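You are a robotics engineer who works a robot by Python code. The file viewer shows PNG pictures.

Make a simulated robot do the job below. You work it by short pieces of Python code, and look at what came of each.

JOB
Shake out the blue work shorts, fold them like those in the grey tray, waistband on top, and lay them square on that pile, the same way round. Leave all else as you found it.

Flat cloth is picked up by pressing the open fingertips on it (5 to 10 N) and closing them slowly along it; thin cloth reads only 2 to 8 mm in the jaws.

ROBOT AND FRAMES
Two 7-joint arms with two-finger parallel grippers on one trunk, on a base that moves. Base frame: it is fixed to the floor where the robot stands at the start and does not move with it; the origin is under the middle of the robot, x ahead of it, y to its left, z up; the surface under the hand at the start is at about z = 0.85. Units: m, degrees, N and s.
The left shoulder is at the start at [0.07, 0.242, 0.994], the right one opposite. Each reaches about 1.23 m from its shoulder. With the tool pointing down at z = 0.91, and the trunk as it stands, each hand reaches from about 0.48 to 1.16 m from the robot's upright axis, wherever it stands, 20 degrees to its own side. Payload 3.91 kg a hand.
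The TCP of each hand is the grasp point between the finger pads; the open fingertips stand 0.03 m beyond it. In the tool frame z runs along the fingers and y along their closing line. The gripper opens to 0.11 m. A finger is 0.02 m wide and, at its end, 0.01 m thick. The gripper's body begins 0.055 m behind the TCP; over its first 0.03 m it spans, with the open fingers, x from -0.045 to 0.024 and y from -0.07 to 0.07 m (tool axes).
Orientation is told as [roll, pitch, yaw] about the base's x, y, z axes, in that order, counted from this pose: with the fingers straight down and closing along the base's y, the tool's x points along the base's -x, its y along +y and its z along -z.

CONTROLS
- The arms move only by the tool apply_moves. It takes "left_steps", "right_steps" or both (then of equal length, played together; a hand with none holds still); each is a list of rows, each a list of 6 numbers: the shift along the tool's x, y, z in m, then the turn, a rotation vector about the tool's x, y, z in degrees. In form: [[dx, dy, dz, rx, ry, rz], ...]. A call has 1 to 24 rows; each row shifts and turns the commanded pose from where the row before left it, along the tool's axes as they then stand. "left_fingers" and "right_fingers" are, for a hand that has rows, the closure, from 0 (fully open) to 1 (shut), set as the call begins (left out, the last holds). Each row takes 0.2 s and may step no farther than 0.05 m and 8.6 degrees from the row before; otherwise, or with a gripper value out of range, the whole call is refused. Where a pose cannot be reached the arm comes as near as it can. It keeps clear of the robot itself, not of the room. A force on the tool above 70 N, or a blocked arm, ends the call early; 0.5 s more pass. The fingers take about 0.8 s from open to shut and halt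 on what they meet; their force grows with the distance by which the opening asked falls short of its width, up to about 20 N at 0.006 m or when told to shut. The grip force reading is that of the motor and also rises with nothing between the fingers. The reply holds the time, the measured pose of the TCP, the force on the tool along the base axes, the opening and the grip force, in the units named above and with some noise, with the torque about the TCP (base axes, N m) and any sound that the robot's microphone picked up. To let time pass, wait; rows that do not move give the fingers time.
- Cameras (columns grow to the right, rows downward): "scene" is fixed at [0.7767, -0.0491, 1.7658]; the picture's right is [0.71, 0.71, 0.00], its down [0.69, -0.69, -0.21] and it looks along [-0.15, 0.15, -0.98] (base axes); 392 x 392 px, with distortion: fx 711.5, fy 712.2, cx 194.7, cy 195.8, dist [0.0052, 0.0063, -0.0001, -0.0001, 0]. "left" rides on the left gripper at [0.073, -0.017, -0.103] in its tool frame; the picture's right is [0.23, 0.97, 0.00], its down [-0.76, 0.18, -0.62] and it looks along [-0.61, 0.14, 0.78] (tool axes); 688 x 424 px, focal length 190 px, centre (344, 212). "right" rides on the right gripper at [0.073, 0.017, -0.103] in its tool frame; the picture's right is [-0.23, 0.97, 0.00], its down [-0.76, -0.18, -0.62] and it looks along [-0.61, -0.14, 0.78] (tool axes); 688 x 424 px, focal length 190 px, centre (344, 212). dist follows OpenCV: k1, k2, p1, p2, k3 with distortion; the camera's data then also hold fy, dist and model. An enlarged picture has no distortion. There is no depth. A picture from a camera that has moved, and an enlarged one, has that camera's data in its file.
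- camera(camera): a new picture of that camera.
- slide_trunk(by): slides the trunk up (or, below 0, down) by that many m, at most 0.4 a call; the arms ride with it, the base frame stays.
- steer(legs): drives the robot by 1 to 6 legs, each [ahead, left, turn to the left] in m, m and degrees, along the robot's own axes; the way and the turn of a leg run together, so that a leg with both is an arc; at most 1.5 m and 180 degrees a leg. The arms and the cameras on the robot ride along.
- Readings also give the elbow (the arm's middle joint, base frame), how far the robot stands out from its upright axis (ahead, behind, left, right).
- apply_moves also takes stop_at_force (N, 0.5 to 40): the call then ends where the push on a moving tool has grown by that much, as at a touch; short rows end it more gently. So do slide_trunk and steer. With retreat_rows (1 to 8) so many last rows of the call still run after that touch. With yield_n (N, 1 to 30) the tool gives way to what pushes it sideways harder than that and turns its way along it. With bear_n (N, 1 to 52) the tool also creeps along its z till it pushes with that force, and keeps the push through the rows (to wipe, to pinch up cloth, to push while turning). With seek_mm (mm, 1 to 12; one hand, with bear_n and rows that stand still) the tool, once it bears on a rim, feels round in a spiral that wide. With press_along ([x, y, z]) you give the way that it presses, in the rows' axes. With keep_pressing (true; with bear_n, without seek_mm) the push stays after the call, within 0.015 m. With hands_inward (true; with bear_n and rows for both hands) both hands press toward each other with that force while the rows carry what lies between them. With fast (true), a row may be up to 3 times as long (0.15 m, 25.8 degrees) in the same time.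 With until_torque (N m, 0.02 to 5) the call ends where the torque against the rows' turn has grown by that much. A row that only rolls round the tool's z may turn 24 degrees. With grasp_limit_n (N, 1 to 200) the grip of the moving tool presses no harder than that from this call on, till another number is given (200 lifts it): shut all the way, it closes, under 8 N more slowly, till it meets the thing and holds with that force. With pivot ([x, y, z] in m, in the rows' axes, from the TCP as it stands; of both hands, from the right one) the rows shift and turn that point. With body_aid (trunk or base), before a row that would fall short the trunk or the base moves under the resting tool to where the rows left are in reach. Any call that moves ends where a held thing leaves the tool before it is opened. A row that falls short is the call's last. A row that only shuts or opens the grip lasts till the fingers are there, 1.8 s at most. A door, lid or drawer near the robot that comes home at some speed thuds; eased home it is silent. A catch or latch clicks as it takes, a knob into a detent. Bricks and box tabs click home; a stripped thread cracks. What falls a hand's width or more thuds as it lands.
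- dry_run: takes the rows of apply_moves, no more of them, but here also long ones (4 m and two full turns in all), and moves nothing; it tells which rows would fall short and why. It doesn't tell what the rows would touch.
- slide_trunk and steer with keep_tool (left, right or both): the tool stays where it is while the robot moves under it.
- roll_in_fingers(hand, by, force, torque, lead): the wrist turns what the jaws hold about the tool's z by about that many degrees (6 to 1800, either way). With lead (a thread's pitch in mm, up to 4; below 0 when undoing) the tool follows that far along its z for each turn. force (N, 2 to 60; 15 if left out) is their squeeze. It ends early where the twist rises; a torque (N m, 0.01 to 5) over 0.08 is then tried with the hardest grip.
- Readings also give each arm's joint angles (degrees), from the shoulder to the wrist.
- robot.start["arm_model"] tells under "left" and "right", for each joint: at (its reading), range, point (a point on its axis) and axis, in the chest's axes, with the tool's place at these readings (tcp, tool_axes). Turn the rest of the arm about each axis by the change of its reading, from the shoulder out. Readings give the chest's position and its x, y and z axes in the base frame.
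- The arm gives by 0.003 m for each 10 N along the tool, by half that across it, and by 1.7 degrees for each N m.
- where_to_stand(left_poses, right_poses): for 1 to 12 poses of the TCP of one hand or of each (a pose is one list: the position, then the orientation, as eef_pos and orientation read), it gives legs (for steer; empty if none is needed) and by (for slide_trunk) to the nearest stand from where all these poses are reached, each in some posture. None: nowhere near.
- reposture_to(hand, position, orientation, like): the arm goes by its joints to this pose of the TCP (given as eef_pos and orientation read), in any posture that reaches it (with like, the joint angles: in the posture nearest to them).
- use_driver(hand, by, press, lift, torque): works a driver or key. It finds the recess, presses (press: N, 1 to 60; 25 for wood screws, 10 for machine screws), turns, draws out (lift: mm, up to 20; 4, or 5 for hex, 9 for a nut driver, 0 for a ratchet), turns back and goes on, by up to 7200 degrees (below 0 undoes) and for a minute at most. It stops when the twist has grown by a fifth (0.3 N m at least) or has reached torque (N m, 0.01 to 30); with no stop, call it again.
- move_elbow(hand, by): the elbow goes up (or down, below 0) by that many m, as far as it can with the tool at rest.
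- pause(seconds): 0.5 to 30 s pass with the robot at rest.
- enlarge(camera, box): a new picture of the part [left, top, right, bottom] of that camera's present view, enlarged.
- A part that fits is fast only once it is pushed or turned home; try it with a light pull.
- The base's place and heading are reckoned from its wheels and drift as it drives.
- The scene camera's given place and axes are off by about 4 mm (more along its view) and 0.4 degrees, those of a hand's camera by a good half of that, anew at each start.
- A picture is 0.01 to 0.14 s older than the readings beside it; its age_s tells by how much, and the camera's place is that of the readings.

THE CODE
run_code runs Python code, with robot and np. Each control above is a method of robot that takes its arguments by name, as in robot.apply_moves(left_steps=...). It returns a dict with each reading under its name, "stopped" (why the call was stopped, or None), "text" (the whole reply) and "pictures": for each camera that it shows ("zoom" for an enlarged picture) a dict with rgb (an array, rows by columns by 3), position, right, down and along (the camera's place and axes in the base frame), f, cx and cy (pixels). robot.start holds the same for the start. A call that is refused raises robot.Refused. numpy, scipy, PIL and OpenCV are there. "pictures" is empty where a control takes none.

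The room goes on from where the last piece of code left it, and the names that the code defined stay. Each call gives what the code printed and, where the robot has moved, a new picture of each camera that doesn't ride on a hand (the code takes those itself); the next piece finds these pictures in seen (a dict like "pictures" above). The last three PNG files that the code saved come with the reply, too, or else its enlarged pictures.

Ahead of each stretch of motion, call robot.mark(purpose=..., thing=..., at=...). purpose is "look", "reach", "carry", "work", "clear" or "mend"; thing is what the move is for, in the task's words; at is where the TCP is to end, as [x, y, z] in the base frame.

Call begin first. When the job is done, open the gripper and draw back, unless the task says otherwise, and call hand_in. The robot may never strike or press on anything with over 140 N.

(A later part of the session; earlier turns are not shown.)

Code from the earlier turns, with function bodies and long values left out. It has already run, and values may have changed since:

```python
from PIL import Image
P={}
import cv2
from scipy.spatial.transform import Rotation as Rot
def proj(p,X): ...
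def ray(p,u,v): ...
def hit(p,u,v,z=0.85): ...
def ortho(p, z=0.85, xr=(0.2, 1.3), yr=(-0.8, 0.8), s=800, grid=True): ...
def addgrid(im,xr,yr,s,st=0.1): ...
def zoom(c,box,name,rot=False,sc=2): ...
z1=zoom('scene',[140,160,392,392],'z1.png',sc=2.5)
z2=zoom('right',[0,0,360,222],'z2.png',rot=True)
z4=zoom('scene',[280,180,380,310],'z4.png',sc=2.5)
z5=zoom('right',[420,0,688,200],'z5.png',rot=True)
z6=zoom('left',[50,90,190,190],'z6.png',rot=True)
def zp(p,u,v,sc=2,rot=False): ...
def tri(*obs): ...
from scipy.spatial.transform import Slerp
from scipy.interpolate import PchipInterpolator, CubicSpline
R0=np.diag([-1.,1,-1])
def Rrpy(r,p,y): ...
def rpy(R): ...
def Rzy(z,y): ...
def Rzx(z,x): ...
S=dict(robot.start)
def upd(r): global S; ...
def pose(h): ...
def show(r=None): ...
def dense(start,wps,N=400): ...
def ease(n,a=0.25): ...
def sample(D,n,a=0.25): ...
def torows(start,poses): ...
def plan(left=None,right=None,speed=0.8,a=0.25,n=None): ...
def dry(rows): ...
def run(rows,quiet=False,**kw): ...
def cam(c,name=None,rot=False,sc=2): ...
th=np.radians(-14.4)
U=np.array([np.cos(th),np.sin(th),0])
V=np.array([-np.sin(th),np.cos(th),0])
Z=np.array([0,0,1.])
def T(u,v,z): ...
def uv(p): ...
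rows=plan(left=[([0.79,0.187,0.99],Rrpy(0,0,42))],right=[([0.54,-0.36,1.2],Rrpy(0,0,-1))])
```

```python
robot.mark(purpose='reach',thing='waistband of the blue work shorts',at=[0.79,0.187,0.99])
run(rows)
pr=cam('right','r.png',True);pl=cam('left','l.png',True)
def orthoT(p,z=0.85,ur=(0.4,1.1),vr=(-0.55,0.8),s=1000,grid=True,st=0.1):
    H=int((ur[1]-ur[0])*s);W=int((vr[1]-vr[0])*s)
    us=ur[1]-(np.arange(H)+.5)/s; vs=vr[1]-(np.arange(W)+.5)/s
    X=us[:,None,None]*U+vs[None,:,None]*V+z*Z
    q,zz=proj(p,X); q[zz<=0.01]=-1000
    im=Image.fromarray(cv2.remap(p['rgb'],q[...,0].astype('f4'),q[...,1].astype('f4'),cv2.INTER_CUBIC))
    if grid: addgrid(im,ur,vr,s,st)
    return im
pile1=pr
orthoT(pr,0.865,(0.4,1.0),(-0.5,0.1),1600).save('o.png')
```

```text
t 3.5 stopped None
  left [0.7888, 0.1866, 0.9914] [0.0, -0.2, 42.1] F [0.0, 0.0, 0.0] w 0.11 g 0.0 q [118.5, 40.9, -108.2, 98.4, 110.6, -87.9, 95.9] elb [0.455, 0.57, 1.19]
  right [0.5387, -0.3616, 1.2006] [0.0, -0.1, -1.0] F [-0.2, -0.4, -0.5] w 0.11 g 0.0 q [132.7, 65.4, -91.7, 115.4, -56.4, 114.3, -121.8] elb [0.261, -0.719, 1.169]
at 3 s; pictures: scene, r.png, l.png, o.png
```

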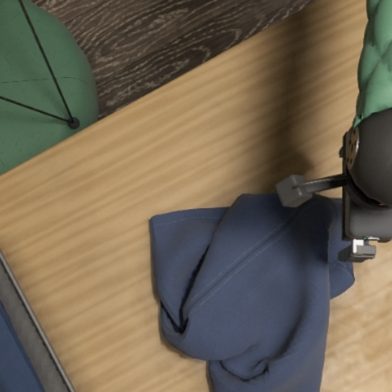

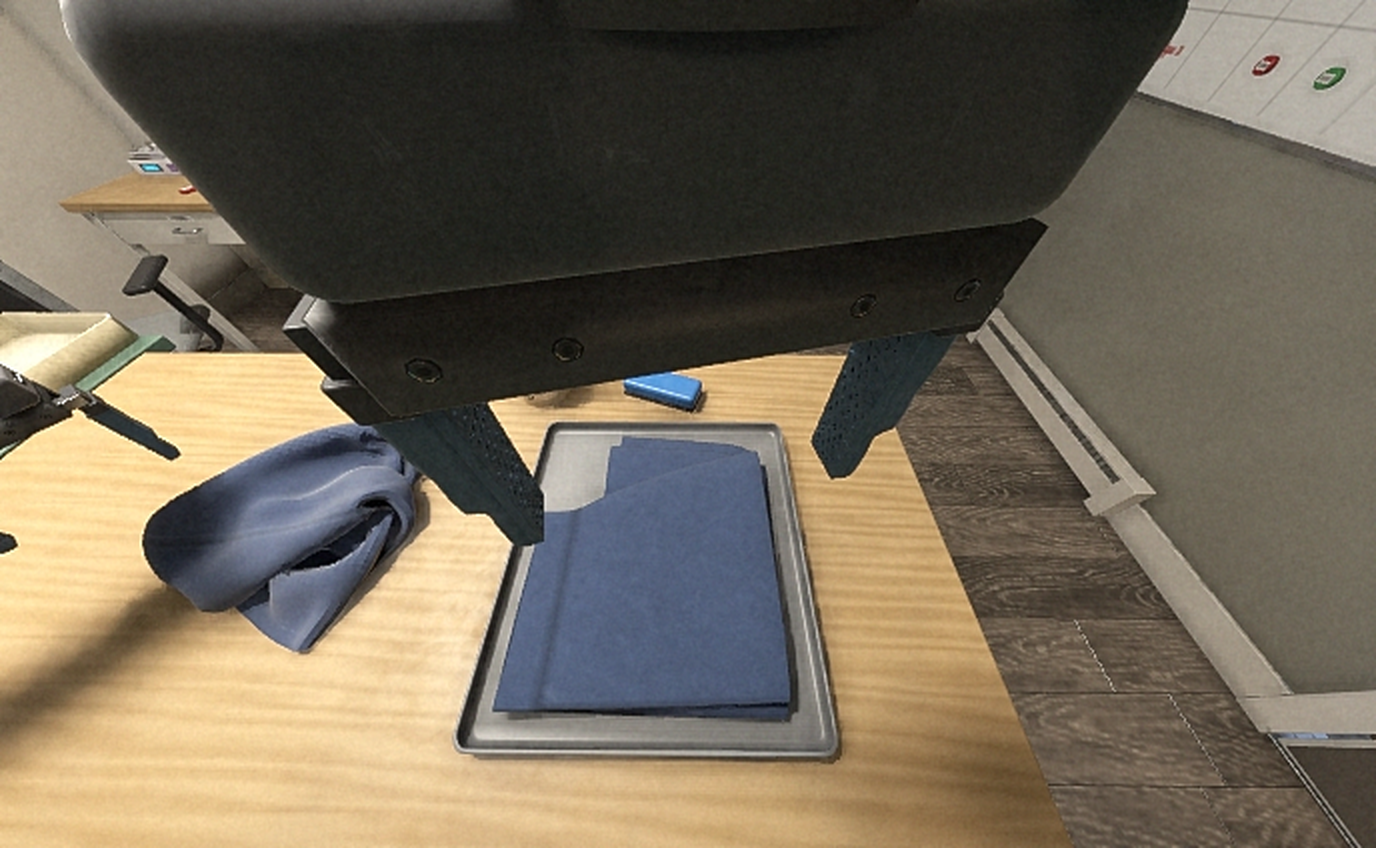

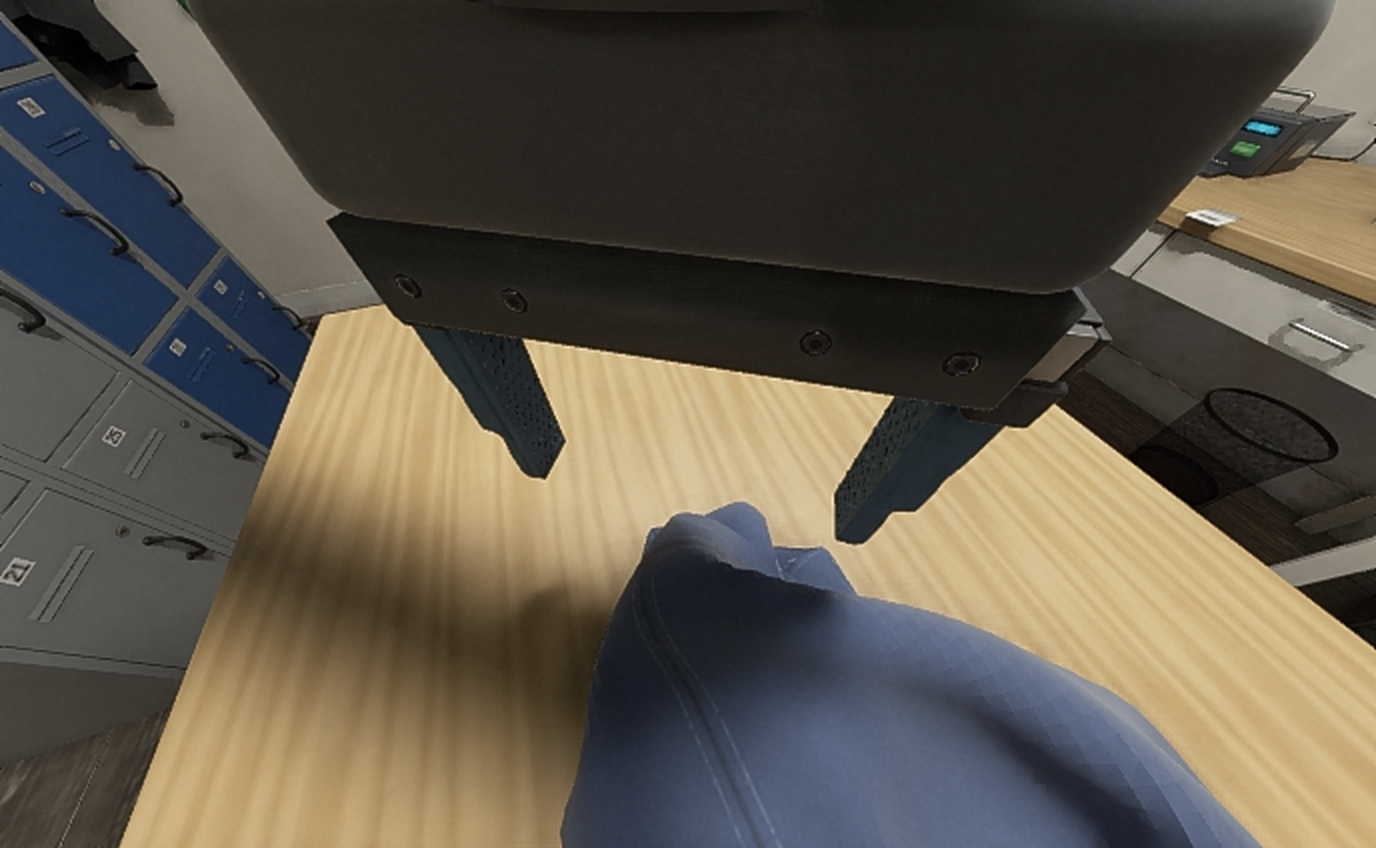

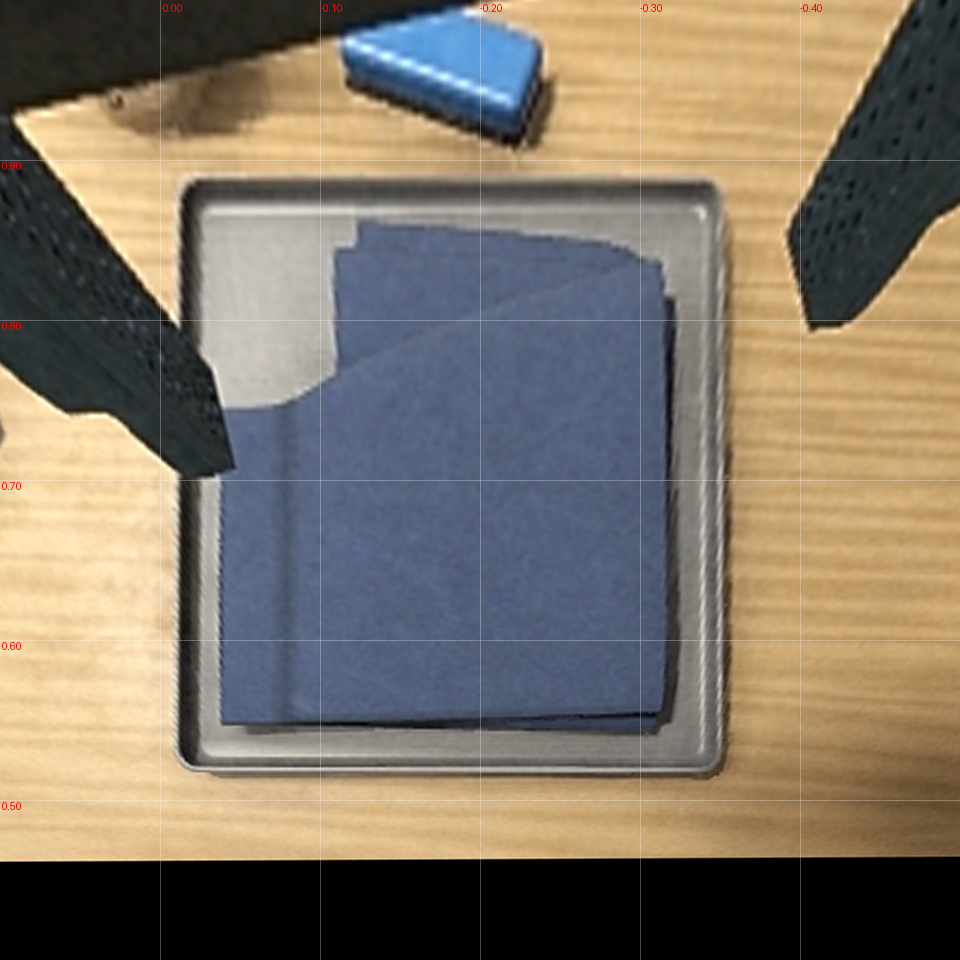

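```python
pz1=zoom('right',[260,35,470,220],'a.png',rot=True)
pz2=zoom('right',[340,40,450,100],'b.png',rot=True)
pz3=zoom('right',[260,40,370,110],'c.png',rot=True)
```

```text
a.png (424, 688, 3) 436.1 295.9 405.7
b.png (424, 688, 3) 1190.2 25.0 1100.1
c.png (424, 688, 3) 1152.6 519.7 1041.8
at 3 s; pictures: a.png, b.png, c.png
```

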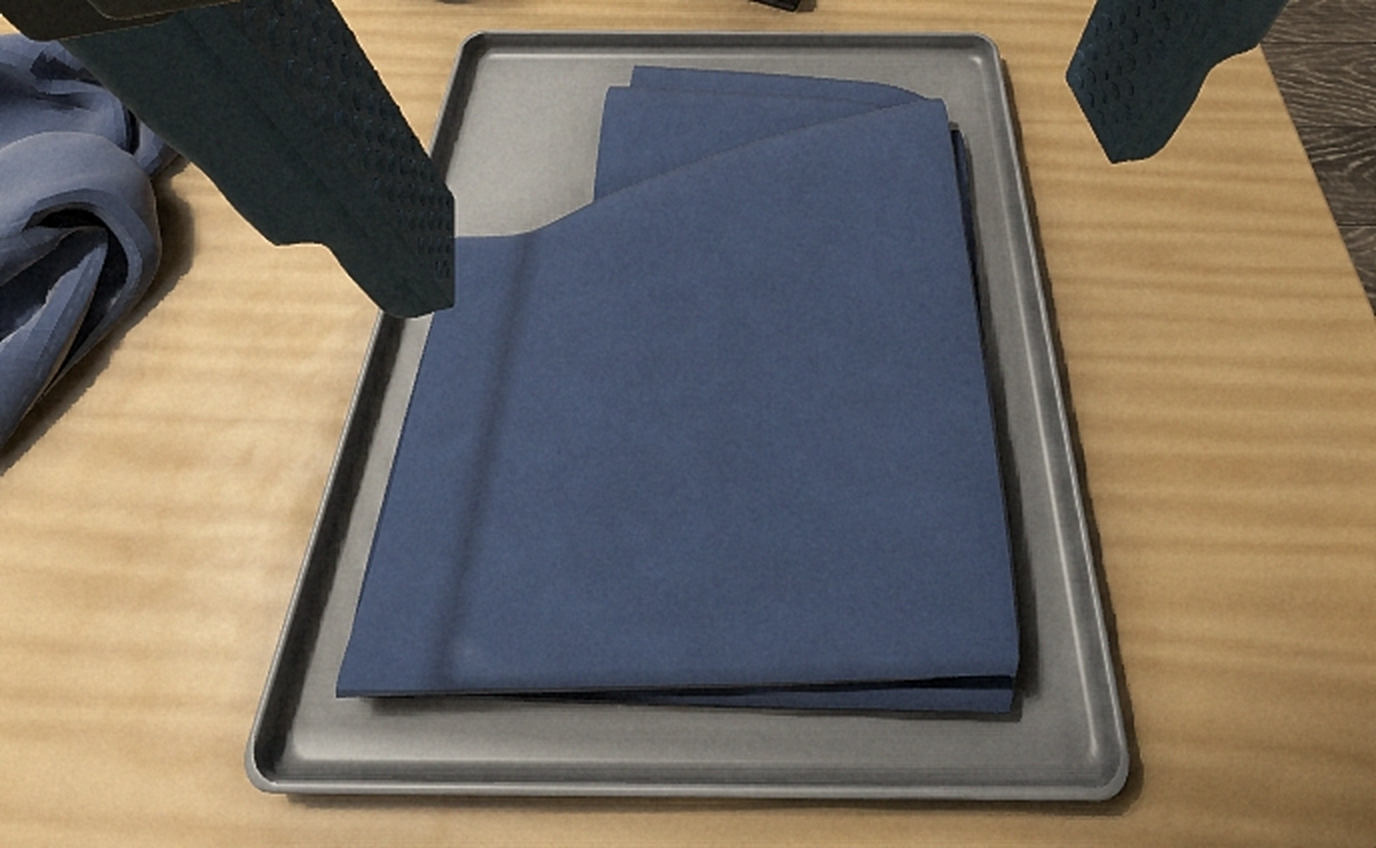

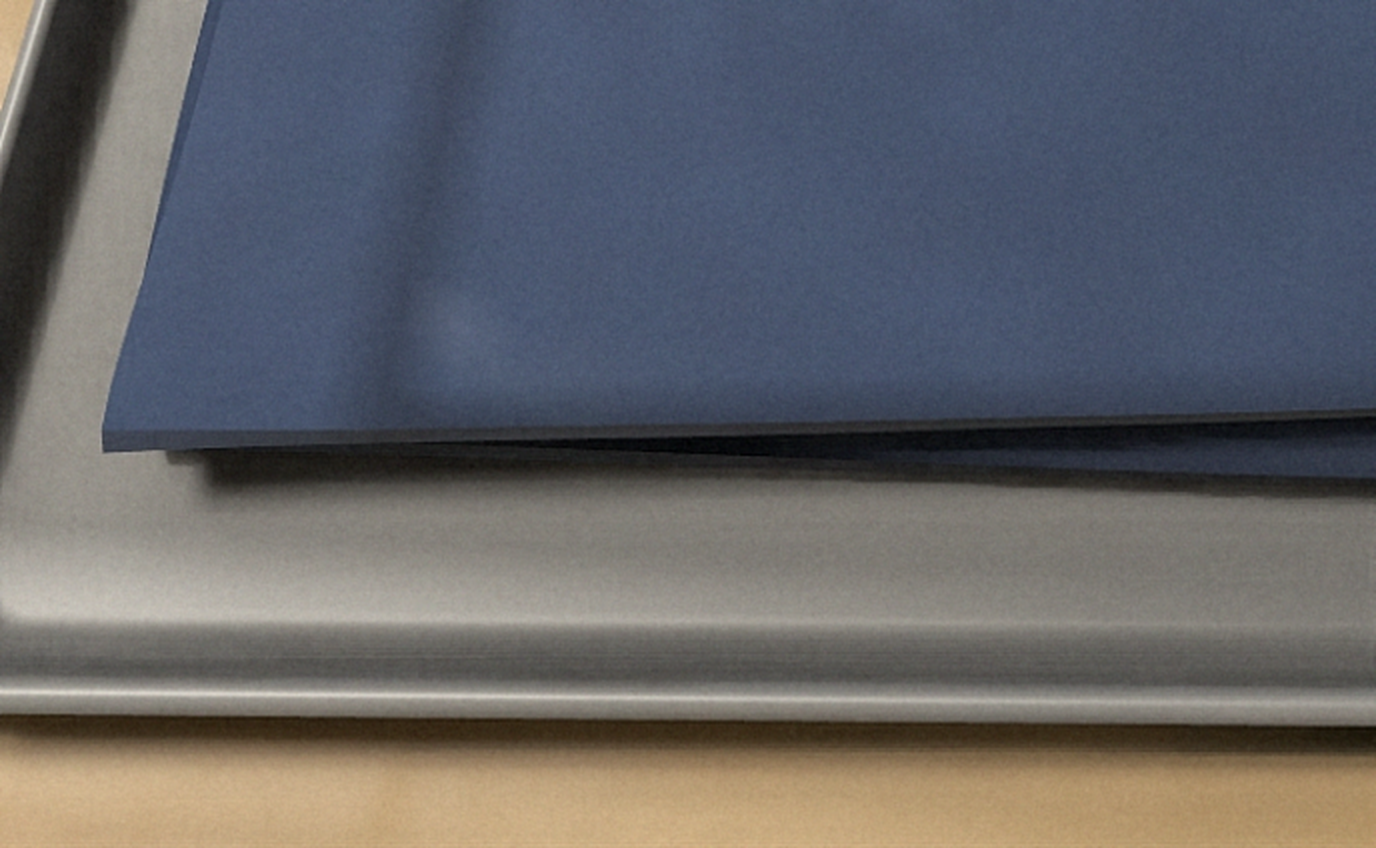

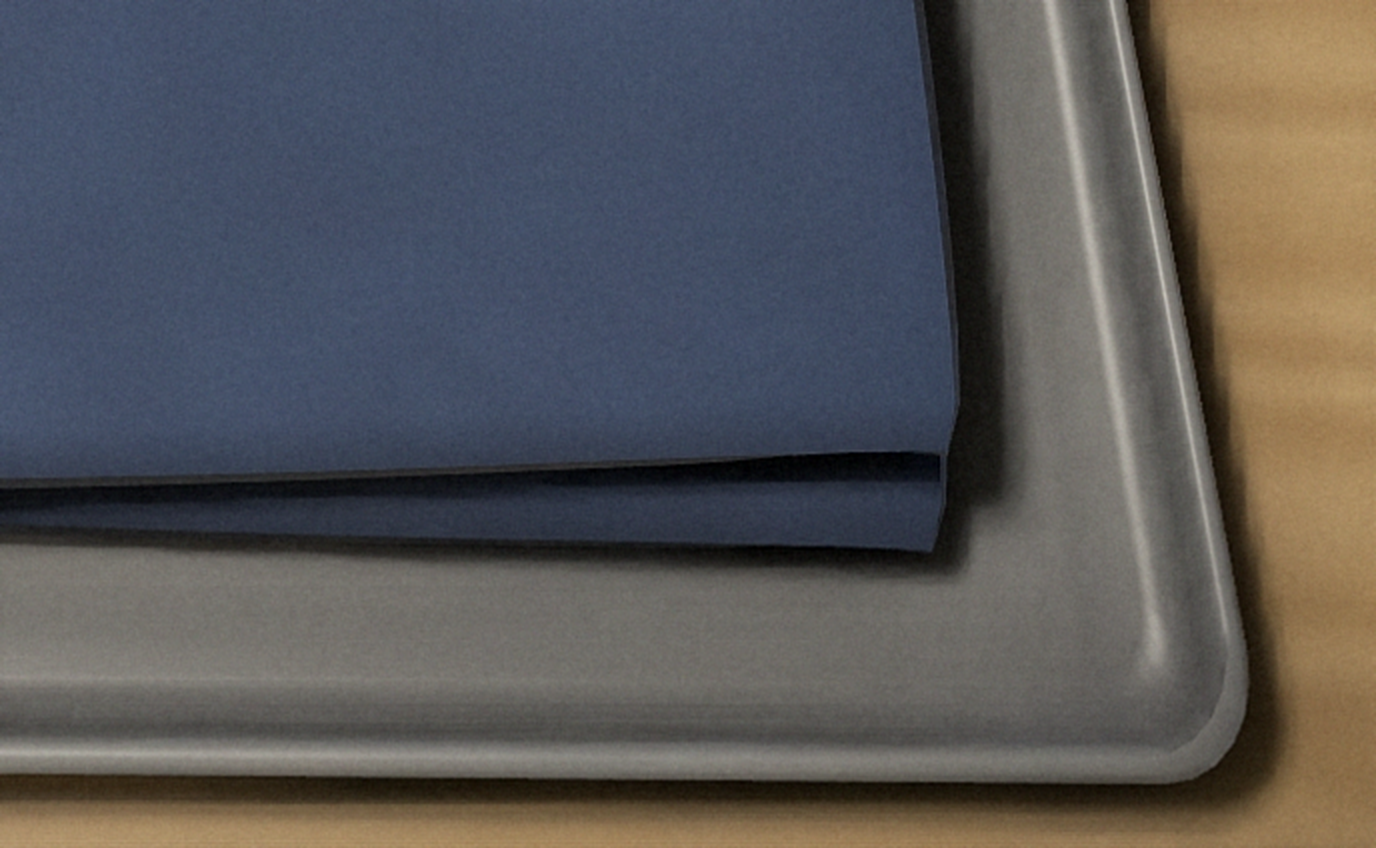

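```python
pz4=zoom('right',[290,150,430,220],'a.png',rot=True)
lz=zoom('left',[240,90,400,190],'b.png',rot=True)
orthoT(pz1,0.875,(0.5,0.92),(-0.38,0.02),2400,st=0.05).save('o.png')
```

```text
a.png (424, 688, 3) 935.1 265.4 344.7
b.png (424, 688, 3) 806.8 445.8 517.3
at 3 s; pictures: a.png, b.png, o.png
```

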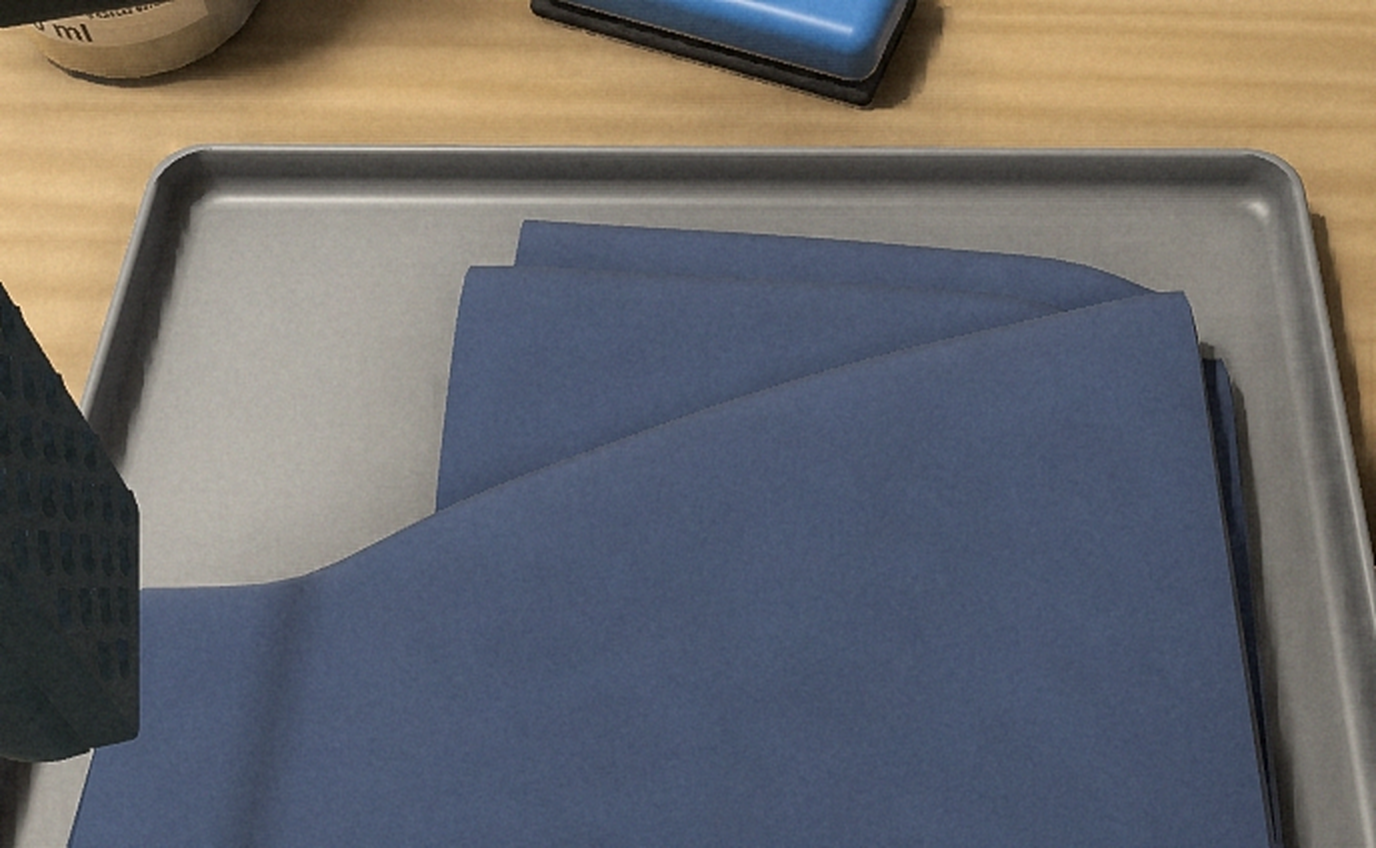

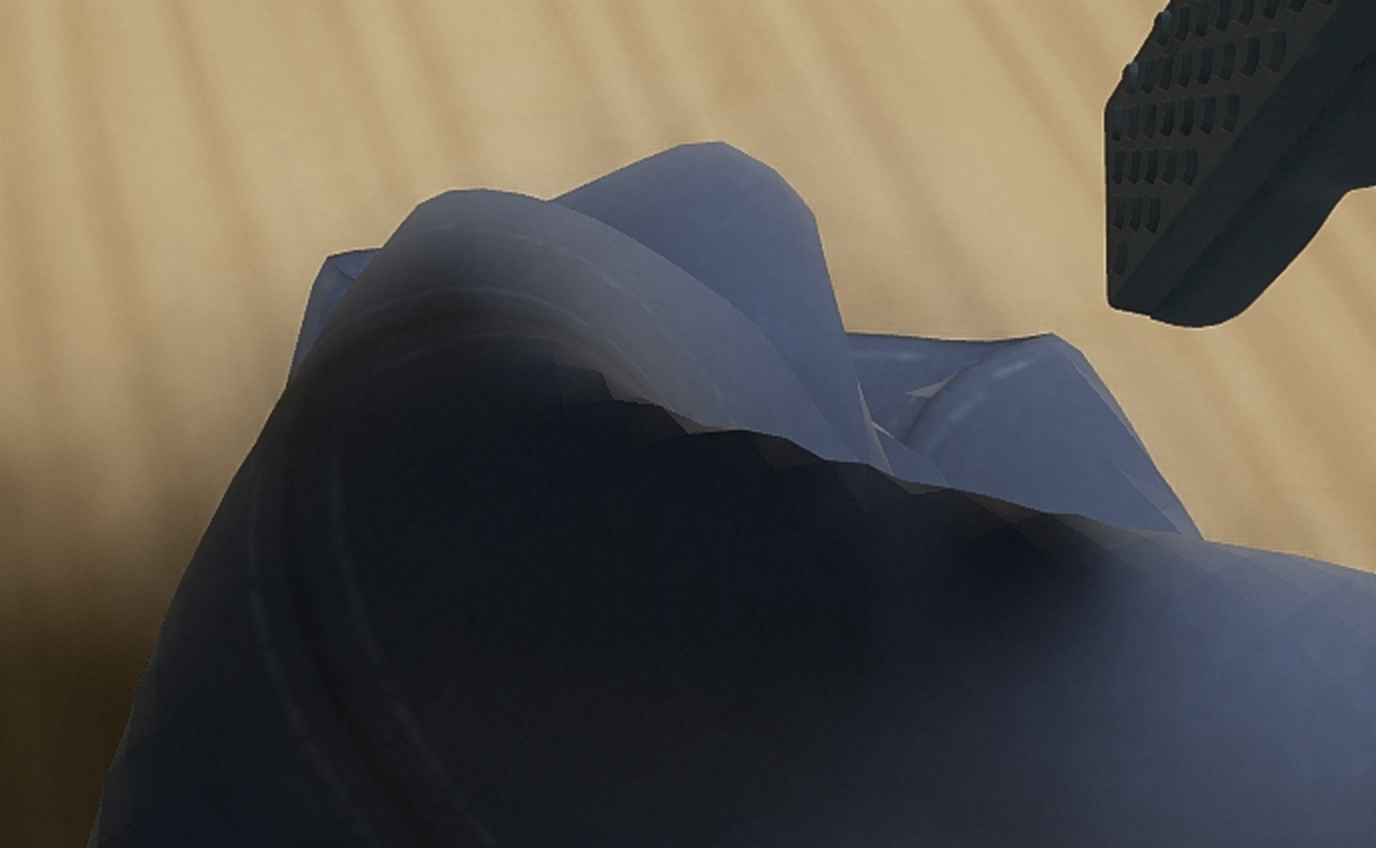

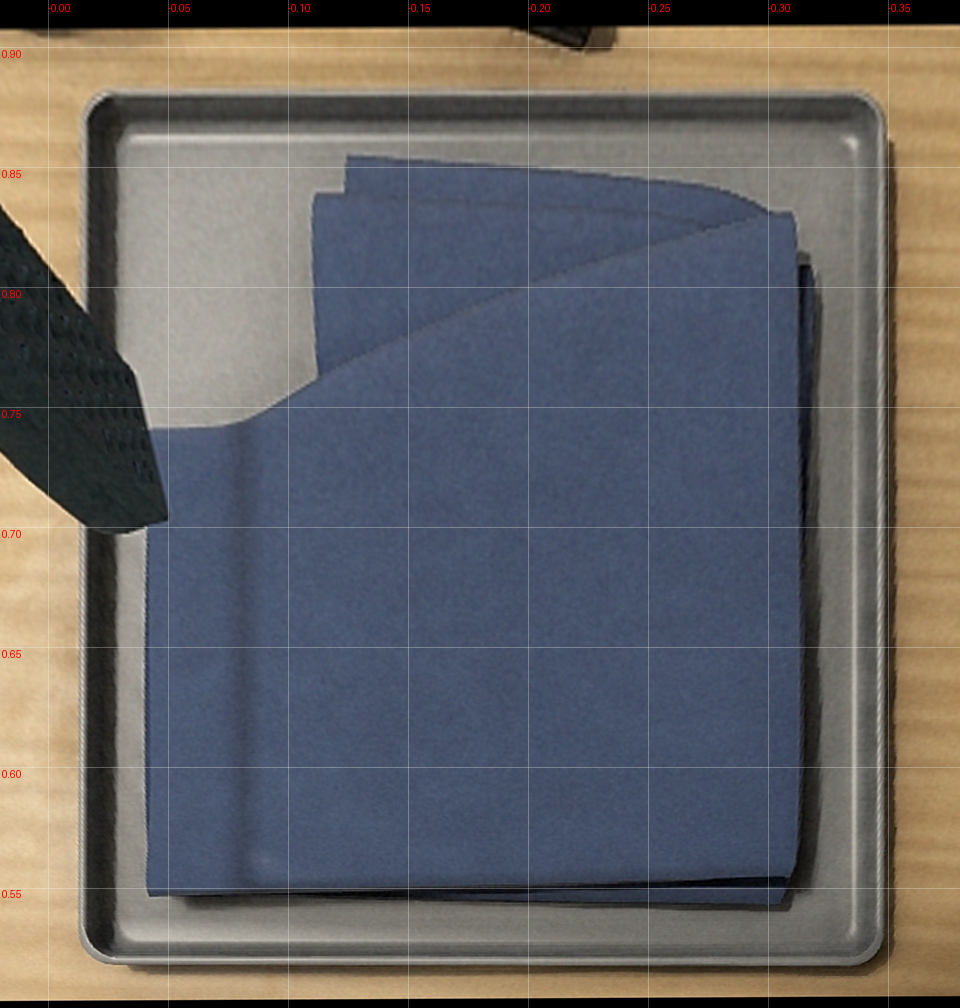

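```python
for nm,a,b in [('hem top',(325,243),(469,267)),('hem low',(344,206),(525,220)),('fold far',(842,279),(1184,292)),('tray FL',(90,152),(168,160)),('tray FR',(825,165),(1280,160)),('seam',(295,518),(285,581))]:
    X,e=tri(zp(z2,*a,2,True),zp(pz4,*b,2,True)); print(nm,uv(X),e)
for z in (0.87,0.88):
    print(z,[uv(hit(*zp(pz1,*q,2,True),z=z)) for q in [(338,692),(1018,672),(1010,710)]],uv(hit(*zp(z2,181,527,2,True),z=z)))
print(tri(zp(z4,678,205,2.5),zp(lz,445,192,2,True)))
```

```text
hem top [ 0.8382 -0.1113  0.8771] [0.0004 0.0004]
hem low [ 0.8568 -0.1242  0.8737] [0.0001 0.0001]
fold far [ 0.8267 -0.3086  0.882 ] [0.0001 0.0001]
tray FL [ 0.8815 -0.0156  0.8707] [0.0008 0.0008]
tray FR [ 0.882  -0.3445  0.872 ] [0.0007 0.0007]
seam [ 0.7421 -0.0803  0.8814] [0.0017 0.0017]
0.87 [array([ 0.5482, -0.0405,  0.87  ]), array([ 0.5559, -0.3116,  0.87  ]), array([ 0.5438, -0.3065,  0.87  ])] [ 0.7412 -0.0458  0.87  ]
0.88 [array([ 0.5479, -0.0446,  0.88  ]), array([ 0.5555, -0.3095,  0.88  ]), array([ 0.5437, -0.3045,  0.88  ])] [ 0.7404 -0.0444  0.88  ]
(array([0.7979, 0.2106, 0.8846]), array([0.0019, 0.0019]))
at 3 s; pictures: none, as the robot has not moved
```

```python
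robot.mark(purpose='reach',thing='waistband of the blue work shorts',at=[0.792,0.186,0.917])
run(plan(left=[([0.792,0.186,0.917],Rrpy(0,0,42))],speed=0.4))
zero=[[0.]*6]
r=upd(robot.apply_moves(left_steps=zero,left_fingers=1.0));show(r)
cam('left','l.png',True)
```

```text
t 4.9 stopped None
  left [0.7913, 0.1856, 0.9175] [0.1, -0.2, 42.1] F [0.0, -0.2, 0.4] w 0.11 g 0.1 q [114.7, 41.2, -110.5, 100.3, 106.9, -83.0, 97.0] elb [0.466, 0.572, 1.162]
  right [0.5387, -0.3615, 1.2007] [0.1, -0.1, -1.0] F [-0.1, -0.4, -0.3] w 0.11 g 0.1 q [132.7, 65.3, -91.6, 115.4, -56.4, 114.3, -121.8] elb [0.261, -0.718, 1.169]
t 6.5 stopped None
  left [0.7927, 0.1856, 0.9173] [0.0, 0.3, 42.1] F [0.0, 0.0, 0.3] w 0.0078 g 17.8 q [114.4, 41.2, -110.3, 100.0, 107.2, -83.1, 96.7] elb [0.467, 0.572, 1.16]
  right [0.5389, -0.3615, 1.2006] [0.1, -0.1, -1.0] F [0.0, -0.5, -0.2] w 0.11 g 0.0 q [132.7, 65.3, -91.6, 115.3, -56.4, 114.3, -121.8] elb [0.261, -0.718, 1.169]
at 7 s; pictures: scene, l.png
```

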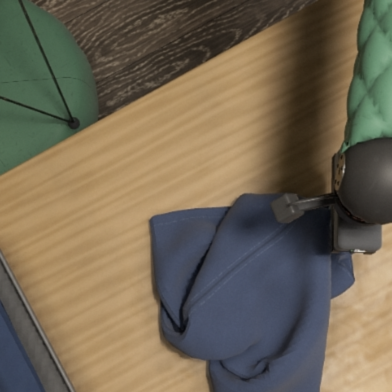

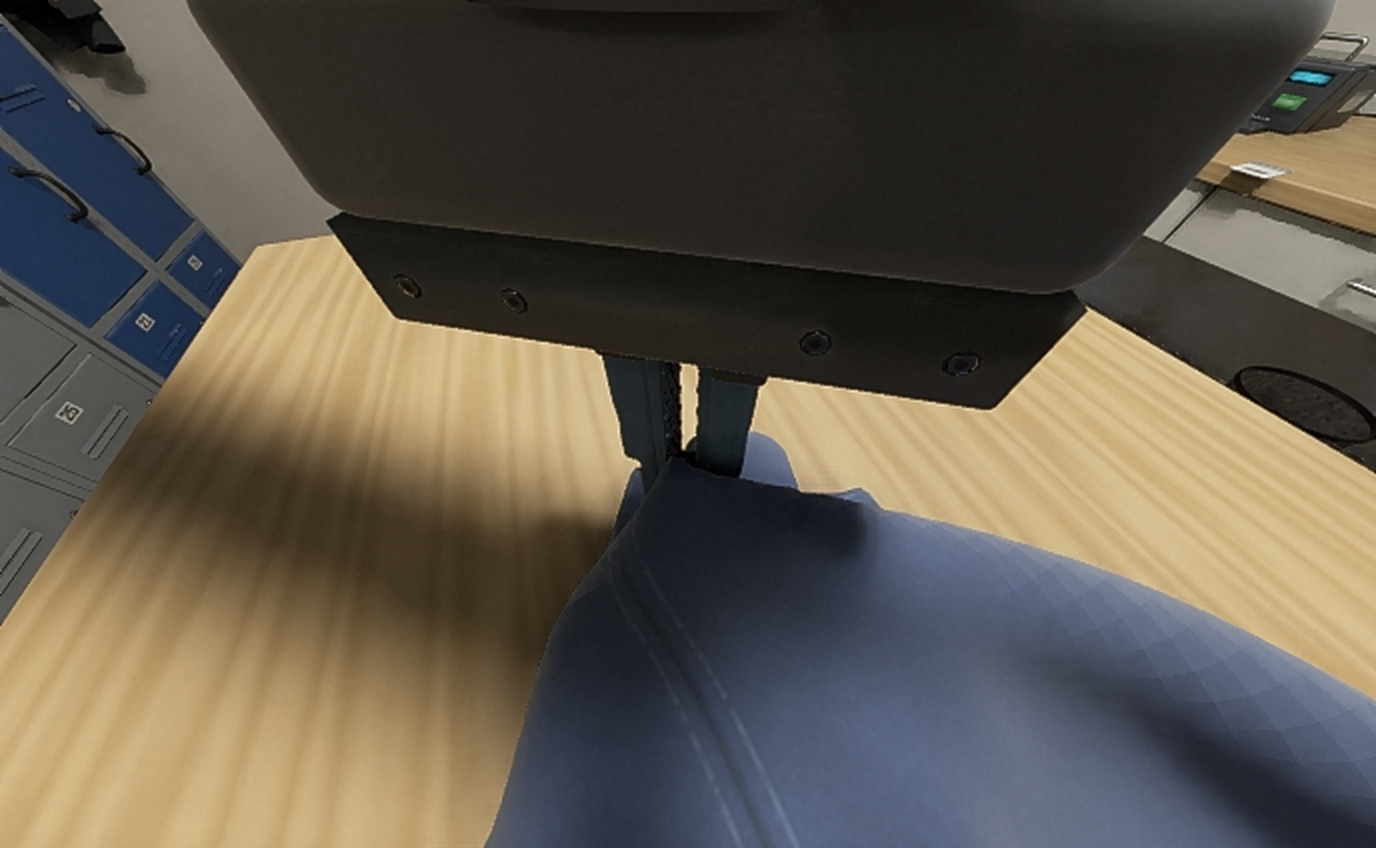

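```python
AM=robot.start['arm_model']
def fk(h,q,cp=None,ca=None,full=False):
    m=AM[h]; cp=np.array(S['chest position']) if cp is None else np.array(cp); ca=np.array(S['chest axes']).T if ca is None else ca
    R=np.eye(3);t=np.zeros(3);pts=[];axs=[]
    for i in range(7):
        a=np.array(m['axis'][i]);a/=np.linalg.norm(a);p=np.array(m['point'][i])
        pts.append(R@p+t);axs.append(R@a)
        Ri=Rot.from_rotvec(a*np.radians(q[i]-m['at'][i])).as_matrix()
        t=R@(p-Ri@p)+t;R=R@Ri
    p=R@np.array(m['tcp'])+t; Rt=R@np.array(m['tool_axes']).T
    if full: return cp+ca@p,ca@Rt,cp+np.array(pts)@ca.T,np.array(axs)@ca.T
    return cp+ca@p,ca@Rt
for h in('left','right'):
    p,R=fk(h,S[h+'_joint angles']);print(p.round(4),rpy(R).round(1),S[h+'_eef_pos'],S[h+'_orientation'])
def ik(h,p,R,q0,dz=0,it=60):
    q=np.array(q0,float);rg=np.array(AM[h]['range']);cp=np.array(S['chest position'])+[0,0,dz]
    for k in range(it):
        pp,RR,pts,ax=fk(h,q,cp,full=True)
        e=np.r_[p-pp,0.3*Rot.from_matrix(R@RR.T).as_rotvec()]
        if np.linalg.norm(e)<3e-4 and k>2:break
        J=np.r_[np.cross(ax,pp-pts).T,0.3*ax.T]
        mid=rg.mean(1);half=(rg[:,1]-rg[:,0])/2;x=(q-mid)/half
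        w=1/(1+50*np.abs(x)**12)
        Jw=J*w; Ji=w[:,None]*(J.T@np.linalg.inv(Jw@J.T+1e-4*np.eye(6)))
        dq=Ji@e+(np.eye(7)-Ji@J)@(-0.05*x**7 if k<8 else 0*x)
        dq*=min(1,0.2/np.abs(dq).max());q=np.clip(q+np.degrees(dq),rg[:,0],rg[:,1])
    return q,np.linalg.norm(e),pts
def simpath(h,wps,dz=0,start=None,q0=None,n=24,verbose=True):
    q=S[h+'_joint angles'] if q0 is None else q0
    st=start or (pose(h)[0]+[0,0,dz],pose(h)[1]);worst=0
    for p,R in sample(dense(st,wps),n,0):
        q,e,pts=ik(h,p,R,q,dz);worst=max(worst,e)
    if verbose: print(h,'err %.4f worst %.4f'%(e,worst),q.round(0),'elb',pts[3].round(2),'wr',pts[5].round(2))
    return q,(p,R)
for dz in(0,0.25,0.35):
    print(dz)
    simpath('left',[([0.8,0.22,1.42],Rrpy(0,0,-90))],dz)
    simpath('left',[([0.8,0.22,1.42],Rrpy(-30,0,-90))],dz)
    simpath('right',[([0.62,-0.15,1.25],Rzx([0.4,0.9,0],[0,0,1]))],dz)
    simpath('right',[([0.62,-0.15,1.15],Rzx([0.4,0.9,0],[0,0,-1]))],dz)
```

```text
[0.7844 0.1847 0.9251] [-0.3 -0.2 42.1] [0.7927, 0.1856, 0.9173] [0.0, 0.3, 42.1]
[ 0.5281 -0.3631  1.2061] [ 0.2 -0.7 -1. ] [0.5389, -0.3615, 1.2006] [0.1, -0.1, -1.0]
0
left err 0.0000 worst 0.0003 [ 146.   20. -128.   55.  139. -110.  -64.] elb [0.38 0.4  1.41] wr [0.8  0.22 1.61]
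left err 0.1507 worst 0.1507 [ 140.    8. -147.   34.  163. -115.  -73.] elb [0.44 0.29 1.39] wr [0.88 0.21 1.6 ]
right err 0.0000 worst 0.0002 [ 133.   66. -107.  125.  -24.   12.  -38.] elb [ 0.26 -0.73  1.15] wr [ 0.54 -0.32  1.25]
right err 0.0209 worst 0.0209 [  53.   48.  -21.  131.  -90.   45. -172.] elb [ 0.39 -0.64  0.79] wr [ 0.54 -0.32  1.15]
0.25
left err 0.0000 worst 0.0000 [ 131.   37. -112.   85.  121.  -97.  -46.] elb [0.42 0.54 1.53] wr [0.8  0.22 1.61]
left err 0.0000 worst 0.0003 [ 134.   25. -132.   70.  149. -114.  -58.] elb [0.45 0.44 1.58] wr [0.9  0.22 1.58]
right err 0.0000 worst 0.0002 [ 91.  72. -90. 134.  -5.   4. -84.] elb [ 0.28 -0.75  1.25] wr [ 0.54 -0.32  1.25]
right err 0.0001 worst 0.0002 [  82.   71.  -93.  132. -133.   -7. -147.] elb [ 0.28 -0.74  1.21] wr [ 0.54 -0.32  1.15]
0.35
left err 0.0000 worst 0.0000 [ 122.   41. -108.   92.  114.  -93.  -42.] elb [0.44 0.57 1.57] wr [0.8  0.22 1.61]
left err 0.0003 worst 0.0003 [ 127.   30. -126.   77.  142. -108.  -53.] elb [0.47 0.48 1.62] wr [0.89 0.22 1.58]
right err 0.0000 worst 0.0002 [  68.   71.  -78.  132.    6.    5. -107.] elb [ 0.27 -0.74  1.27] wr [ 0.54 -0.32  1.25]
right err 0.0001 worst 0.0002 [  62.   69.  -83.  129. -141.  -10. -149.] elb [ 0.27 -0.74  1.24] wr [ 0.54 -0.32  1.15]
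at 7 s; pictures: none, as the robot has not moved
```

```python
robot.mark(purpose='work',thing='blue work shorts (lift by the waistband)',at=[0.792,0.186,1.167])
r=upd(robot.slide_trunk(by=0.25));show(r);print(S['chest position'])
cam('left','l.png',True);cam('right','r.png',True)
```

```text
t 10.2 stopped None
  left [0.7929, 0.1858, 1.1665] [0.0, 0.2, 42.2] F [0.3, -0.2, -1.4] w 0.0078 g 18.0 q [114.9, 41.3, -110.8, 100.4, 107.4, -82.8, 96.8] elb [0.465, 0.573, 1.412]
  right [0.5402, -0.3615, 1.4495] [0.0, -0.1, -1.0] F [-0.3, 0.0, 0.0] w 0.11 g 0.0 q [133.2, 65.4, -92.2, 115.5, -56.2, 114.2, -121.8] elb [0.26, -0.719, 1.42]
[0.011, -0.0016, 1.2427]
at 11 s; pictures: scene, l.png, r.png
```

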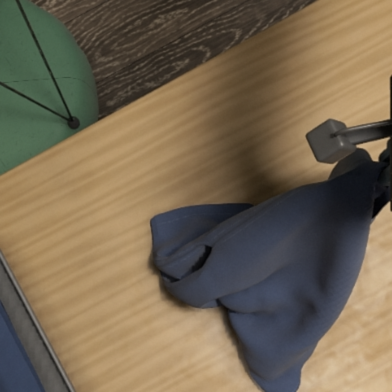

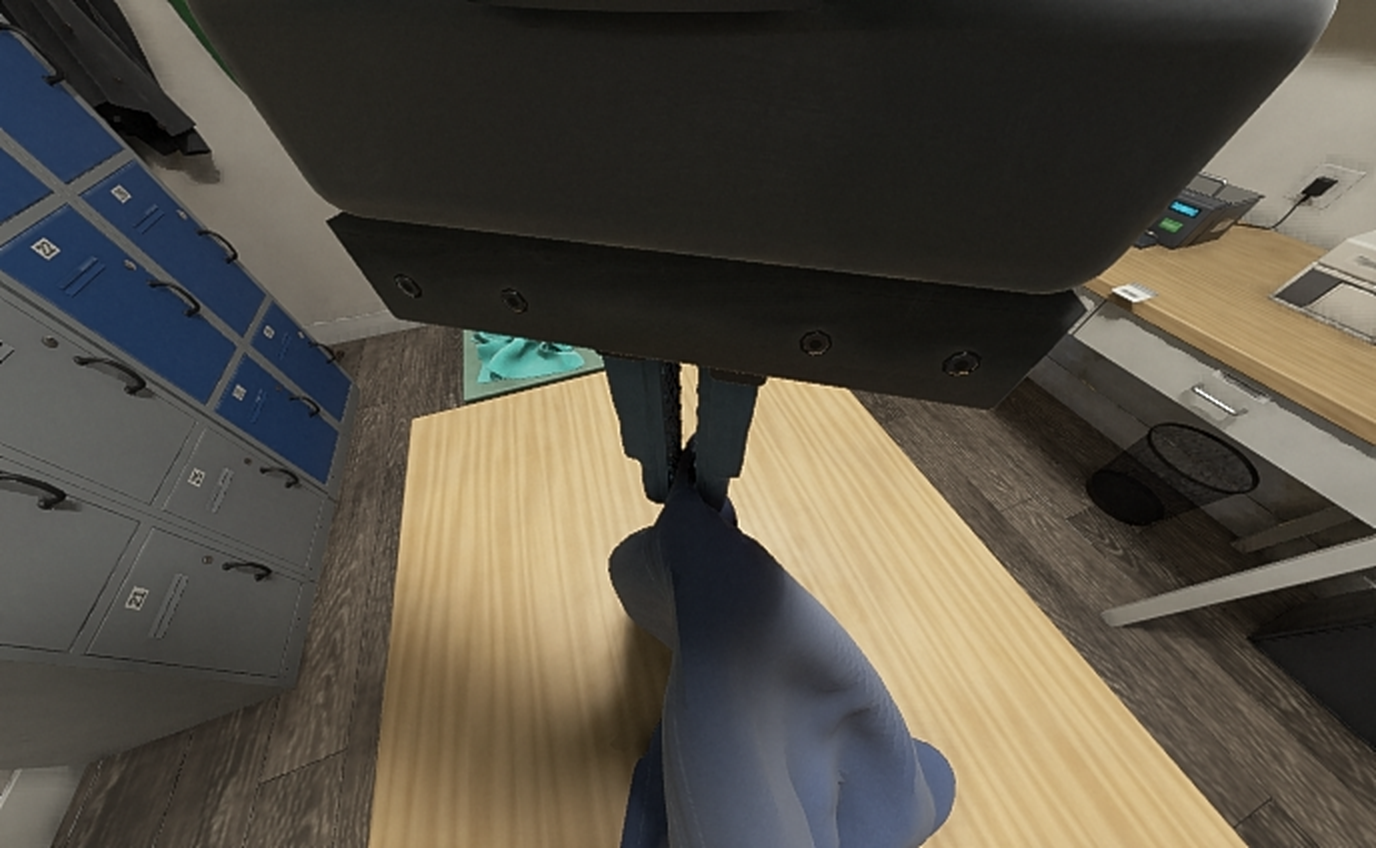

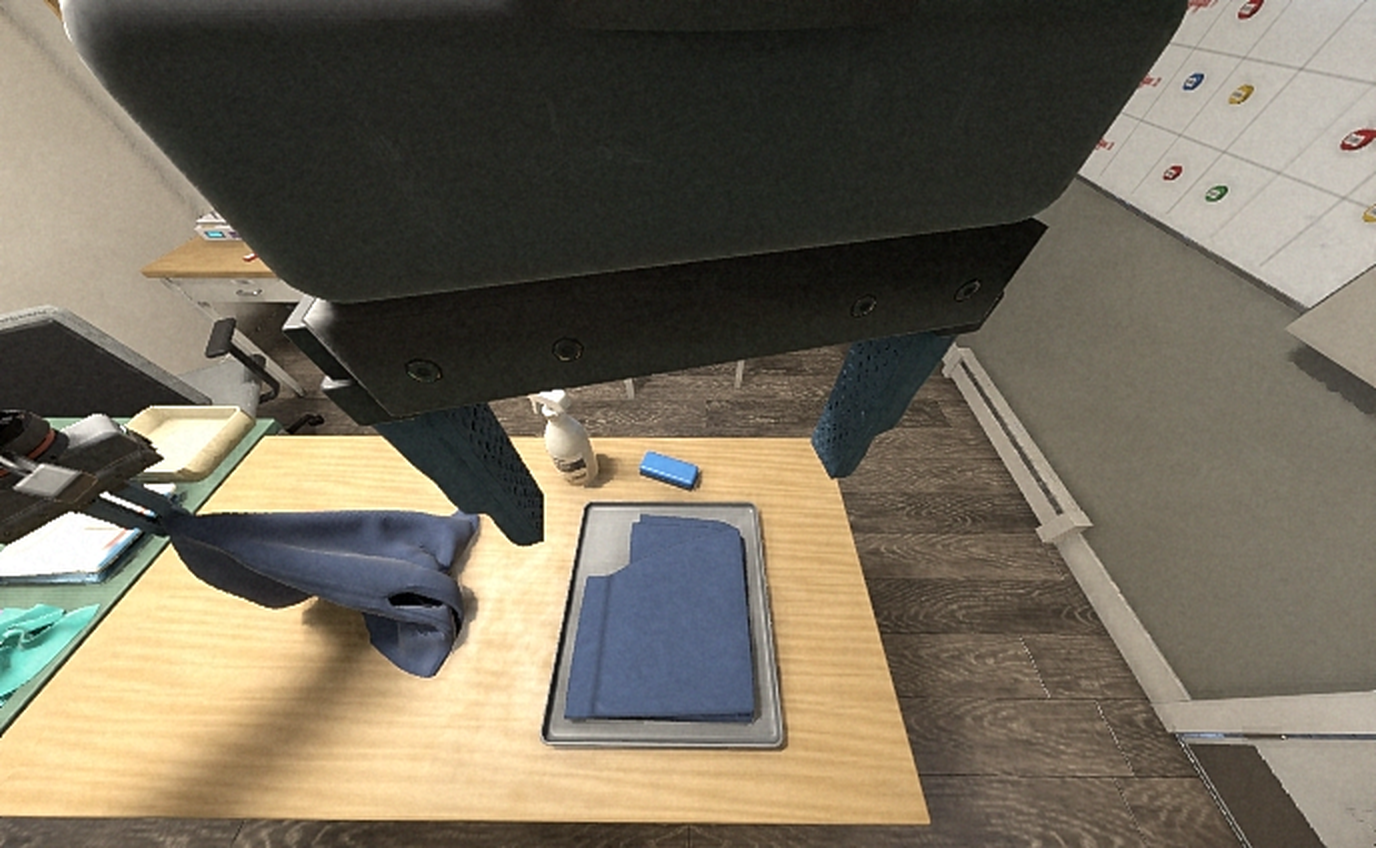

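```python
ref_right=P['right']
ref_zoom=zoom('right',[270,150,440,240],'a.png',rot=True)
Lw=[([0.80,0.24,1.45],Rrpy(0,0,-105))]
Rw=[([0.62,-0.10,1.27],Rzx([0.47,0.88,-0.05],[0,0,1]))]
simpath('left',Lw);simpath('right',Rw)
rows=plan(left=Lw,right=Rw,speed=0.95,a=0.2);dry(rows)
```

```text
a.png (424, 688, 3) 770.1 299.5 280.8
left err 0.0000 worst 0.0000 [ 134.   37. -115.   83.  123.  -98.  -64.] elb [0.41 0.54 1.55] wr [0.8  0.24 1.64]
right err 0.0001 worst 0.0002 [ 118.   63. -117.  136.  -35.   -9.  -47.] elb [ 0.32 -0.71  1.36] wr [ 0.53 -0.27  1.28]
n 23 every row is in reach
at 11 s; pictures: scene, a.png
```

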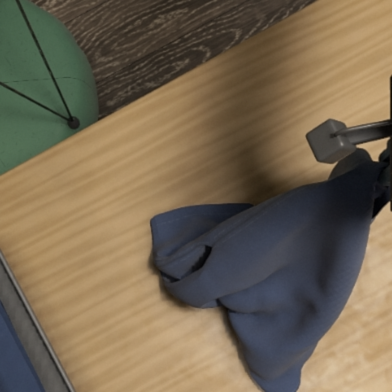

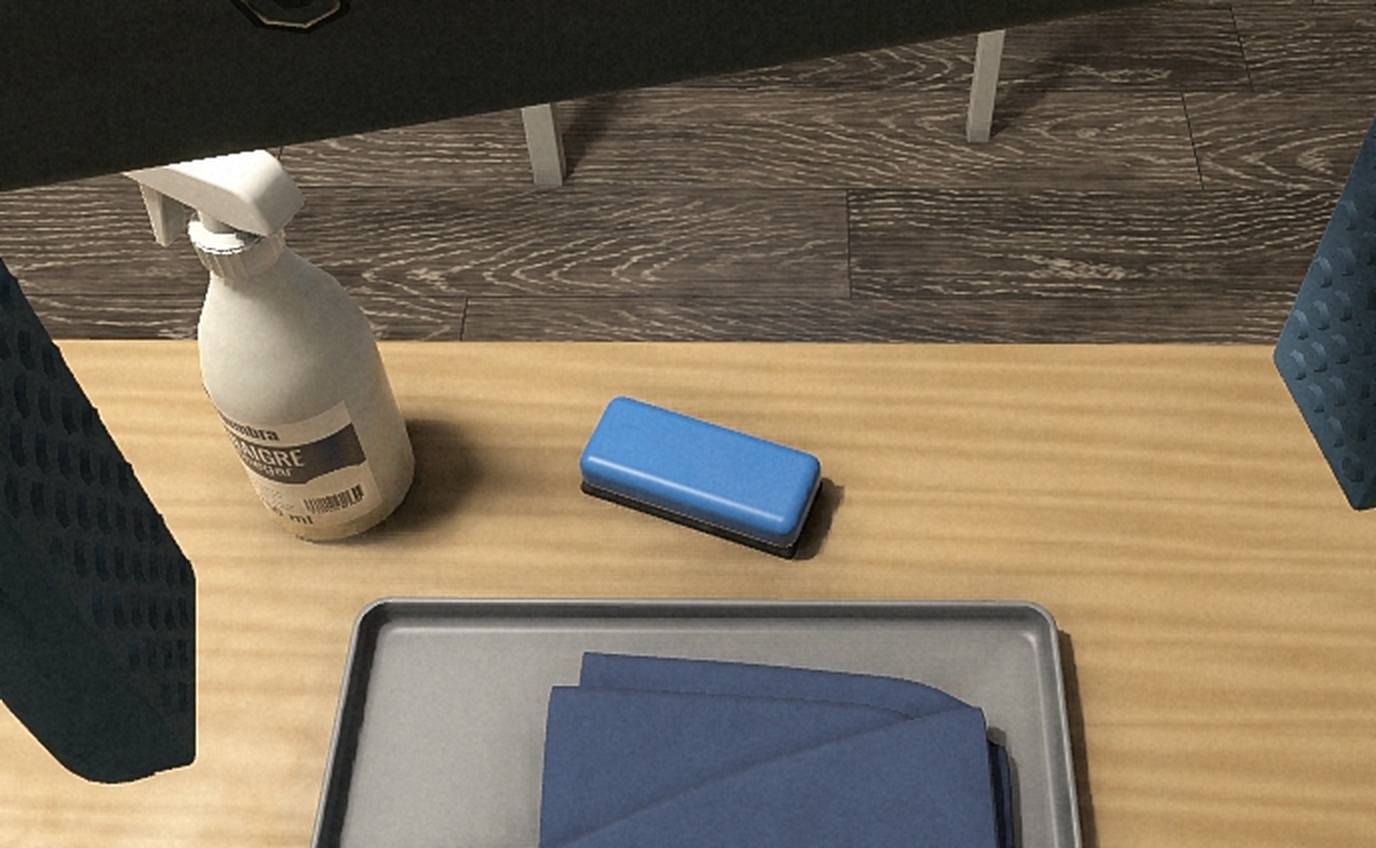

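```python
Lw=[([0.83,0.25,1.46],Rrpy(0,0,-105))]
Rw=[([0.65,-0.08,1.27],Rzx([0.47,0.88,-0.05],[0,0,1]))]
rows=plan(left=Lw,right=Rw,speed=0.95,a=0.2)
robot.mark(purpose='work',thing='blue work shorts (lift to hang free)',at=[0.83,0.25,1.46])
run(rows)
cam('left','l.png',True);cam('right','r.png')
```

```text
t 17.0 stopped None
  left [0.8298, 0.2495, 1.4604] [-0.2, -0.1, -105.1] F [0.0, -0.3, -2.4] w 0.0053 g 13.2 q [124.3, 37.7, -98.5, 78.5, 114.2, -107.3, -62.6] elb [0.445, 0.544, 1.493]
  right [0.648, -0.0802, 1.2717] [0.8, 87.2, -117.3] F [0.2, -0.3, 0.5] w 0.11 g 0.1 q [115.5, 60.8, -113.2, 133.7, -29.2, -10.0, -52.0] elb [0.341, -0.698, 1.358]
at 18 s; pictures: scene, l.png, r.png
```

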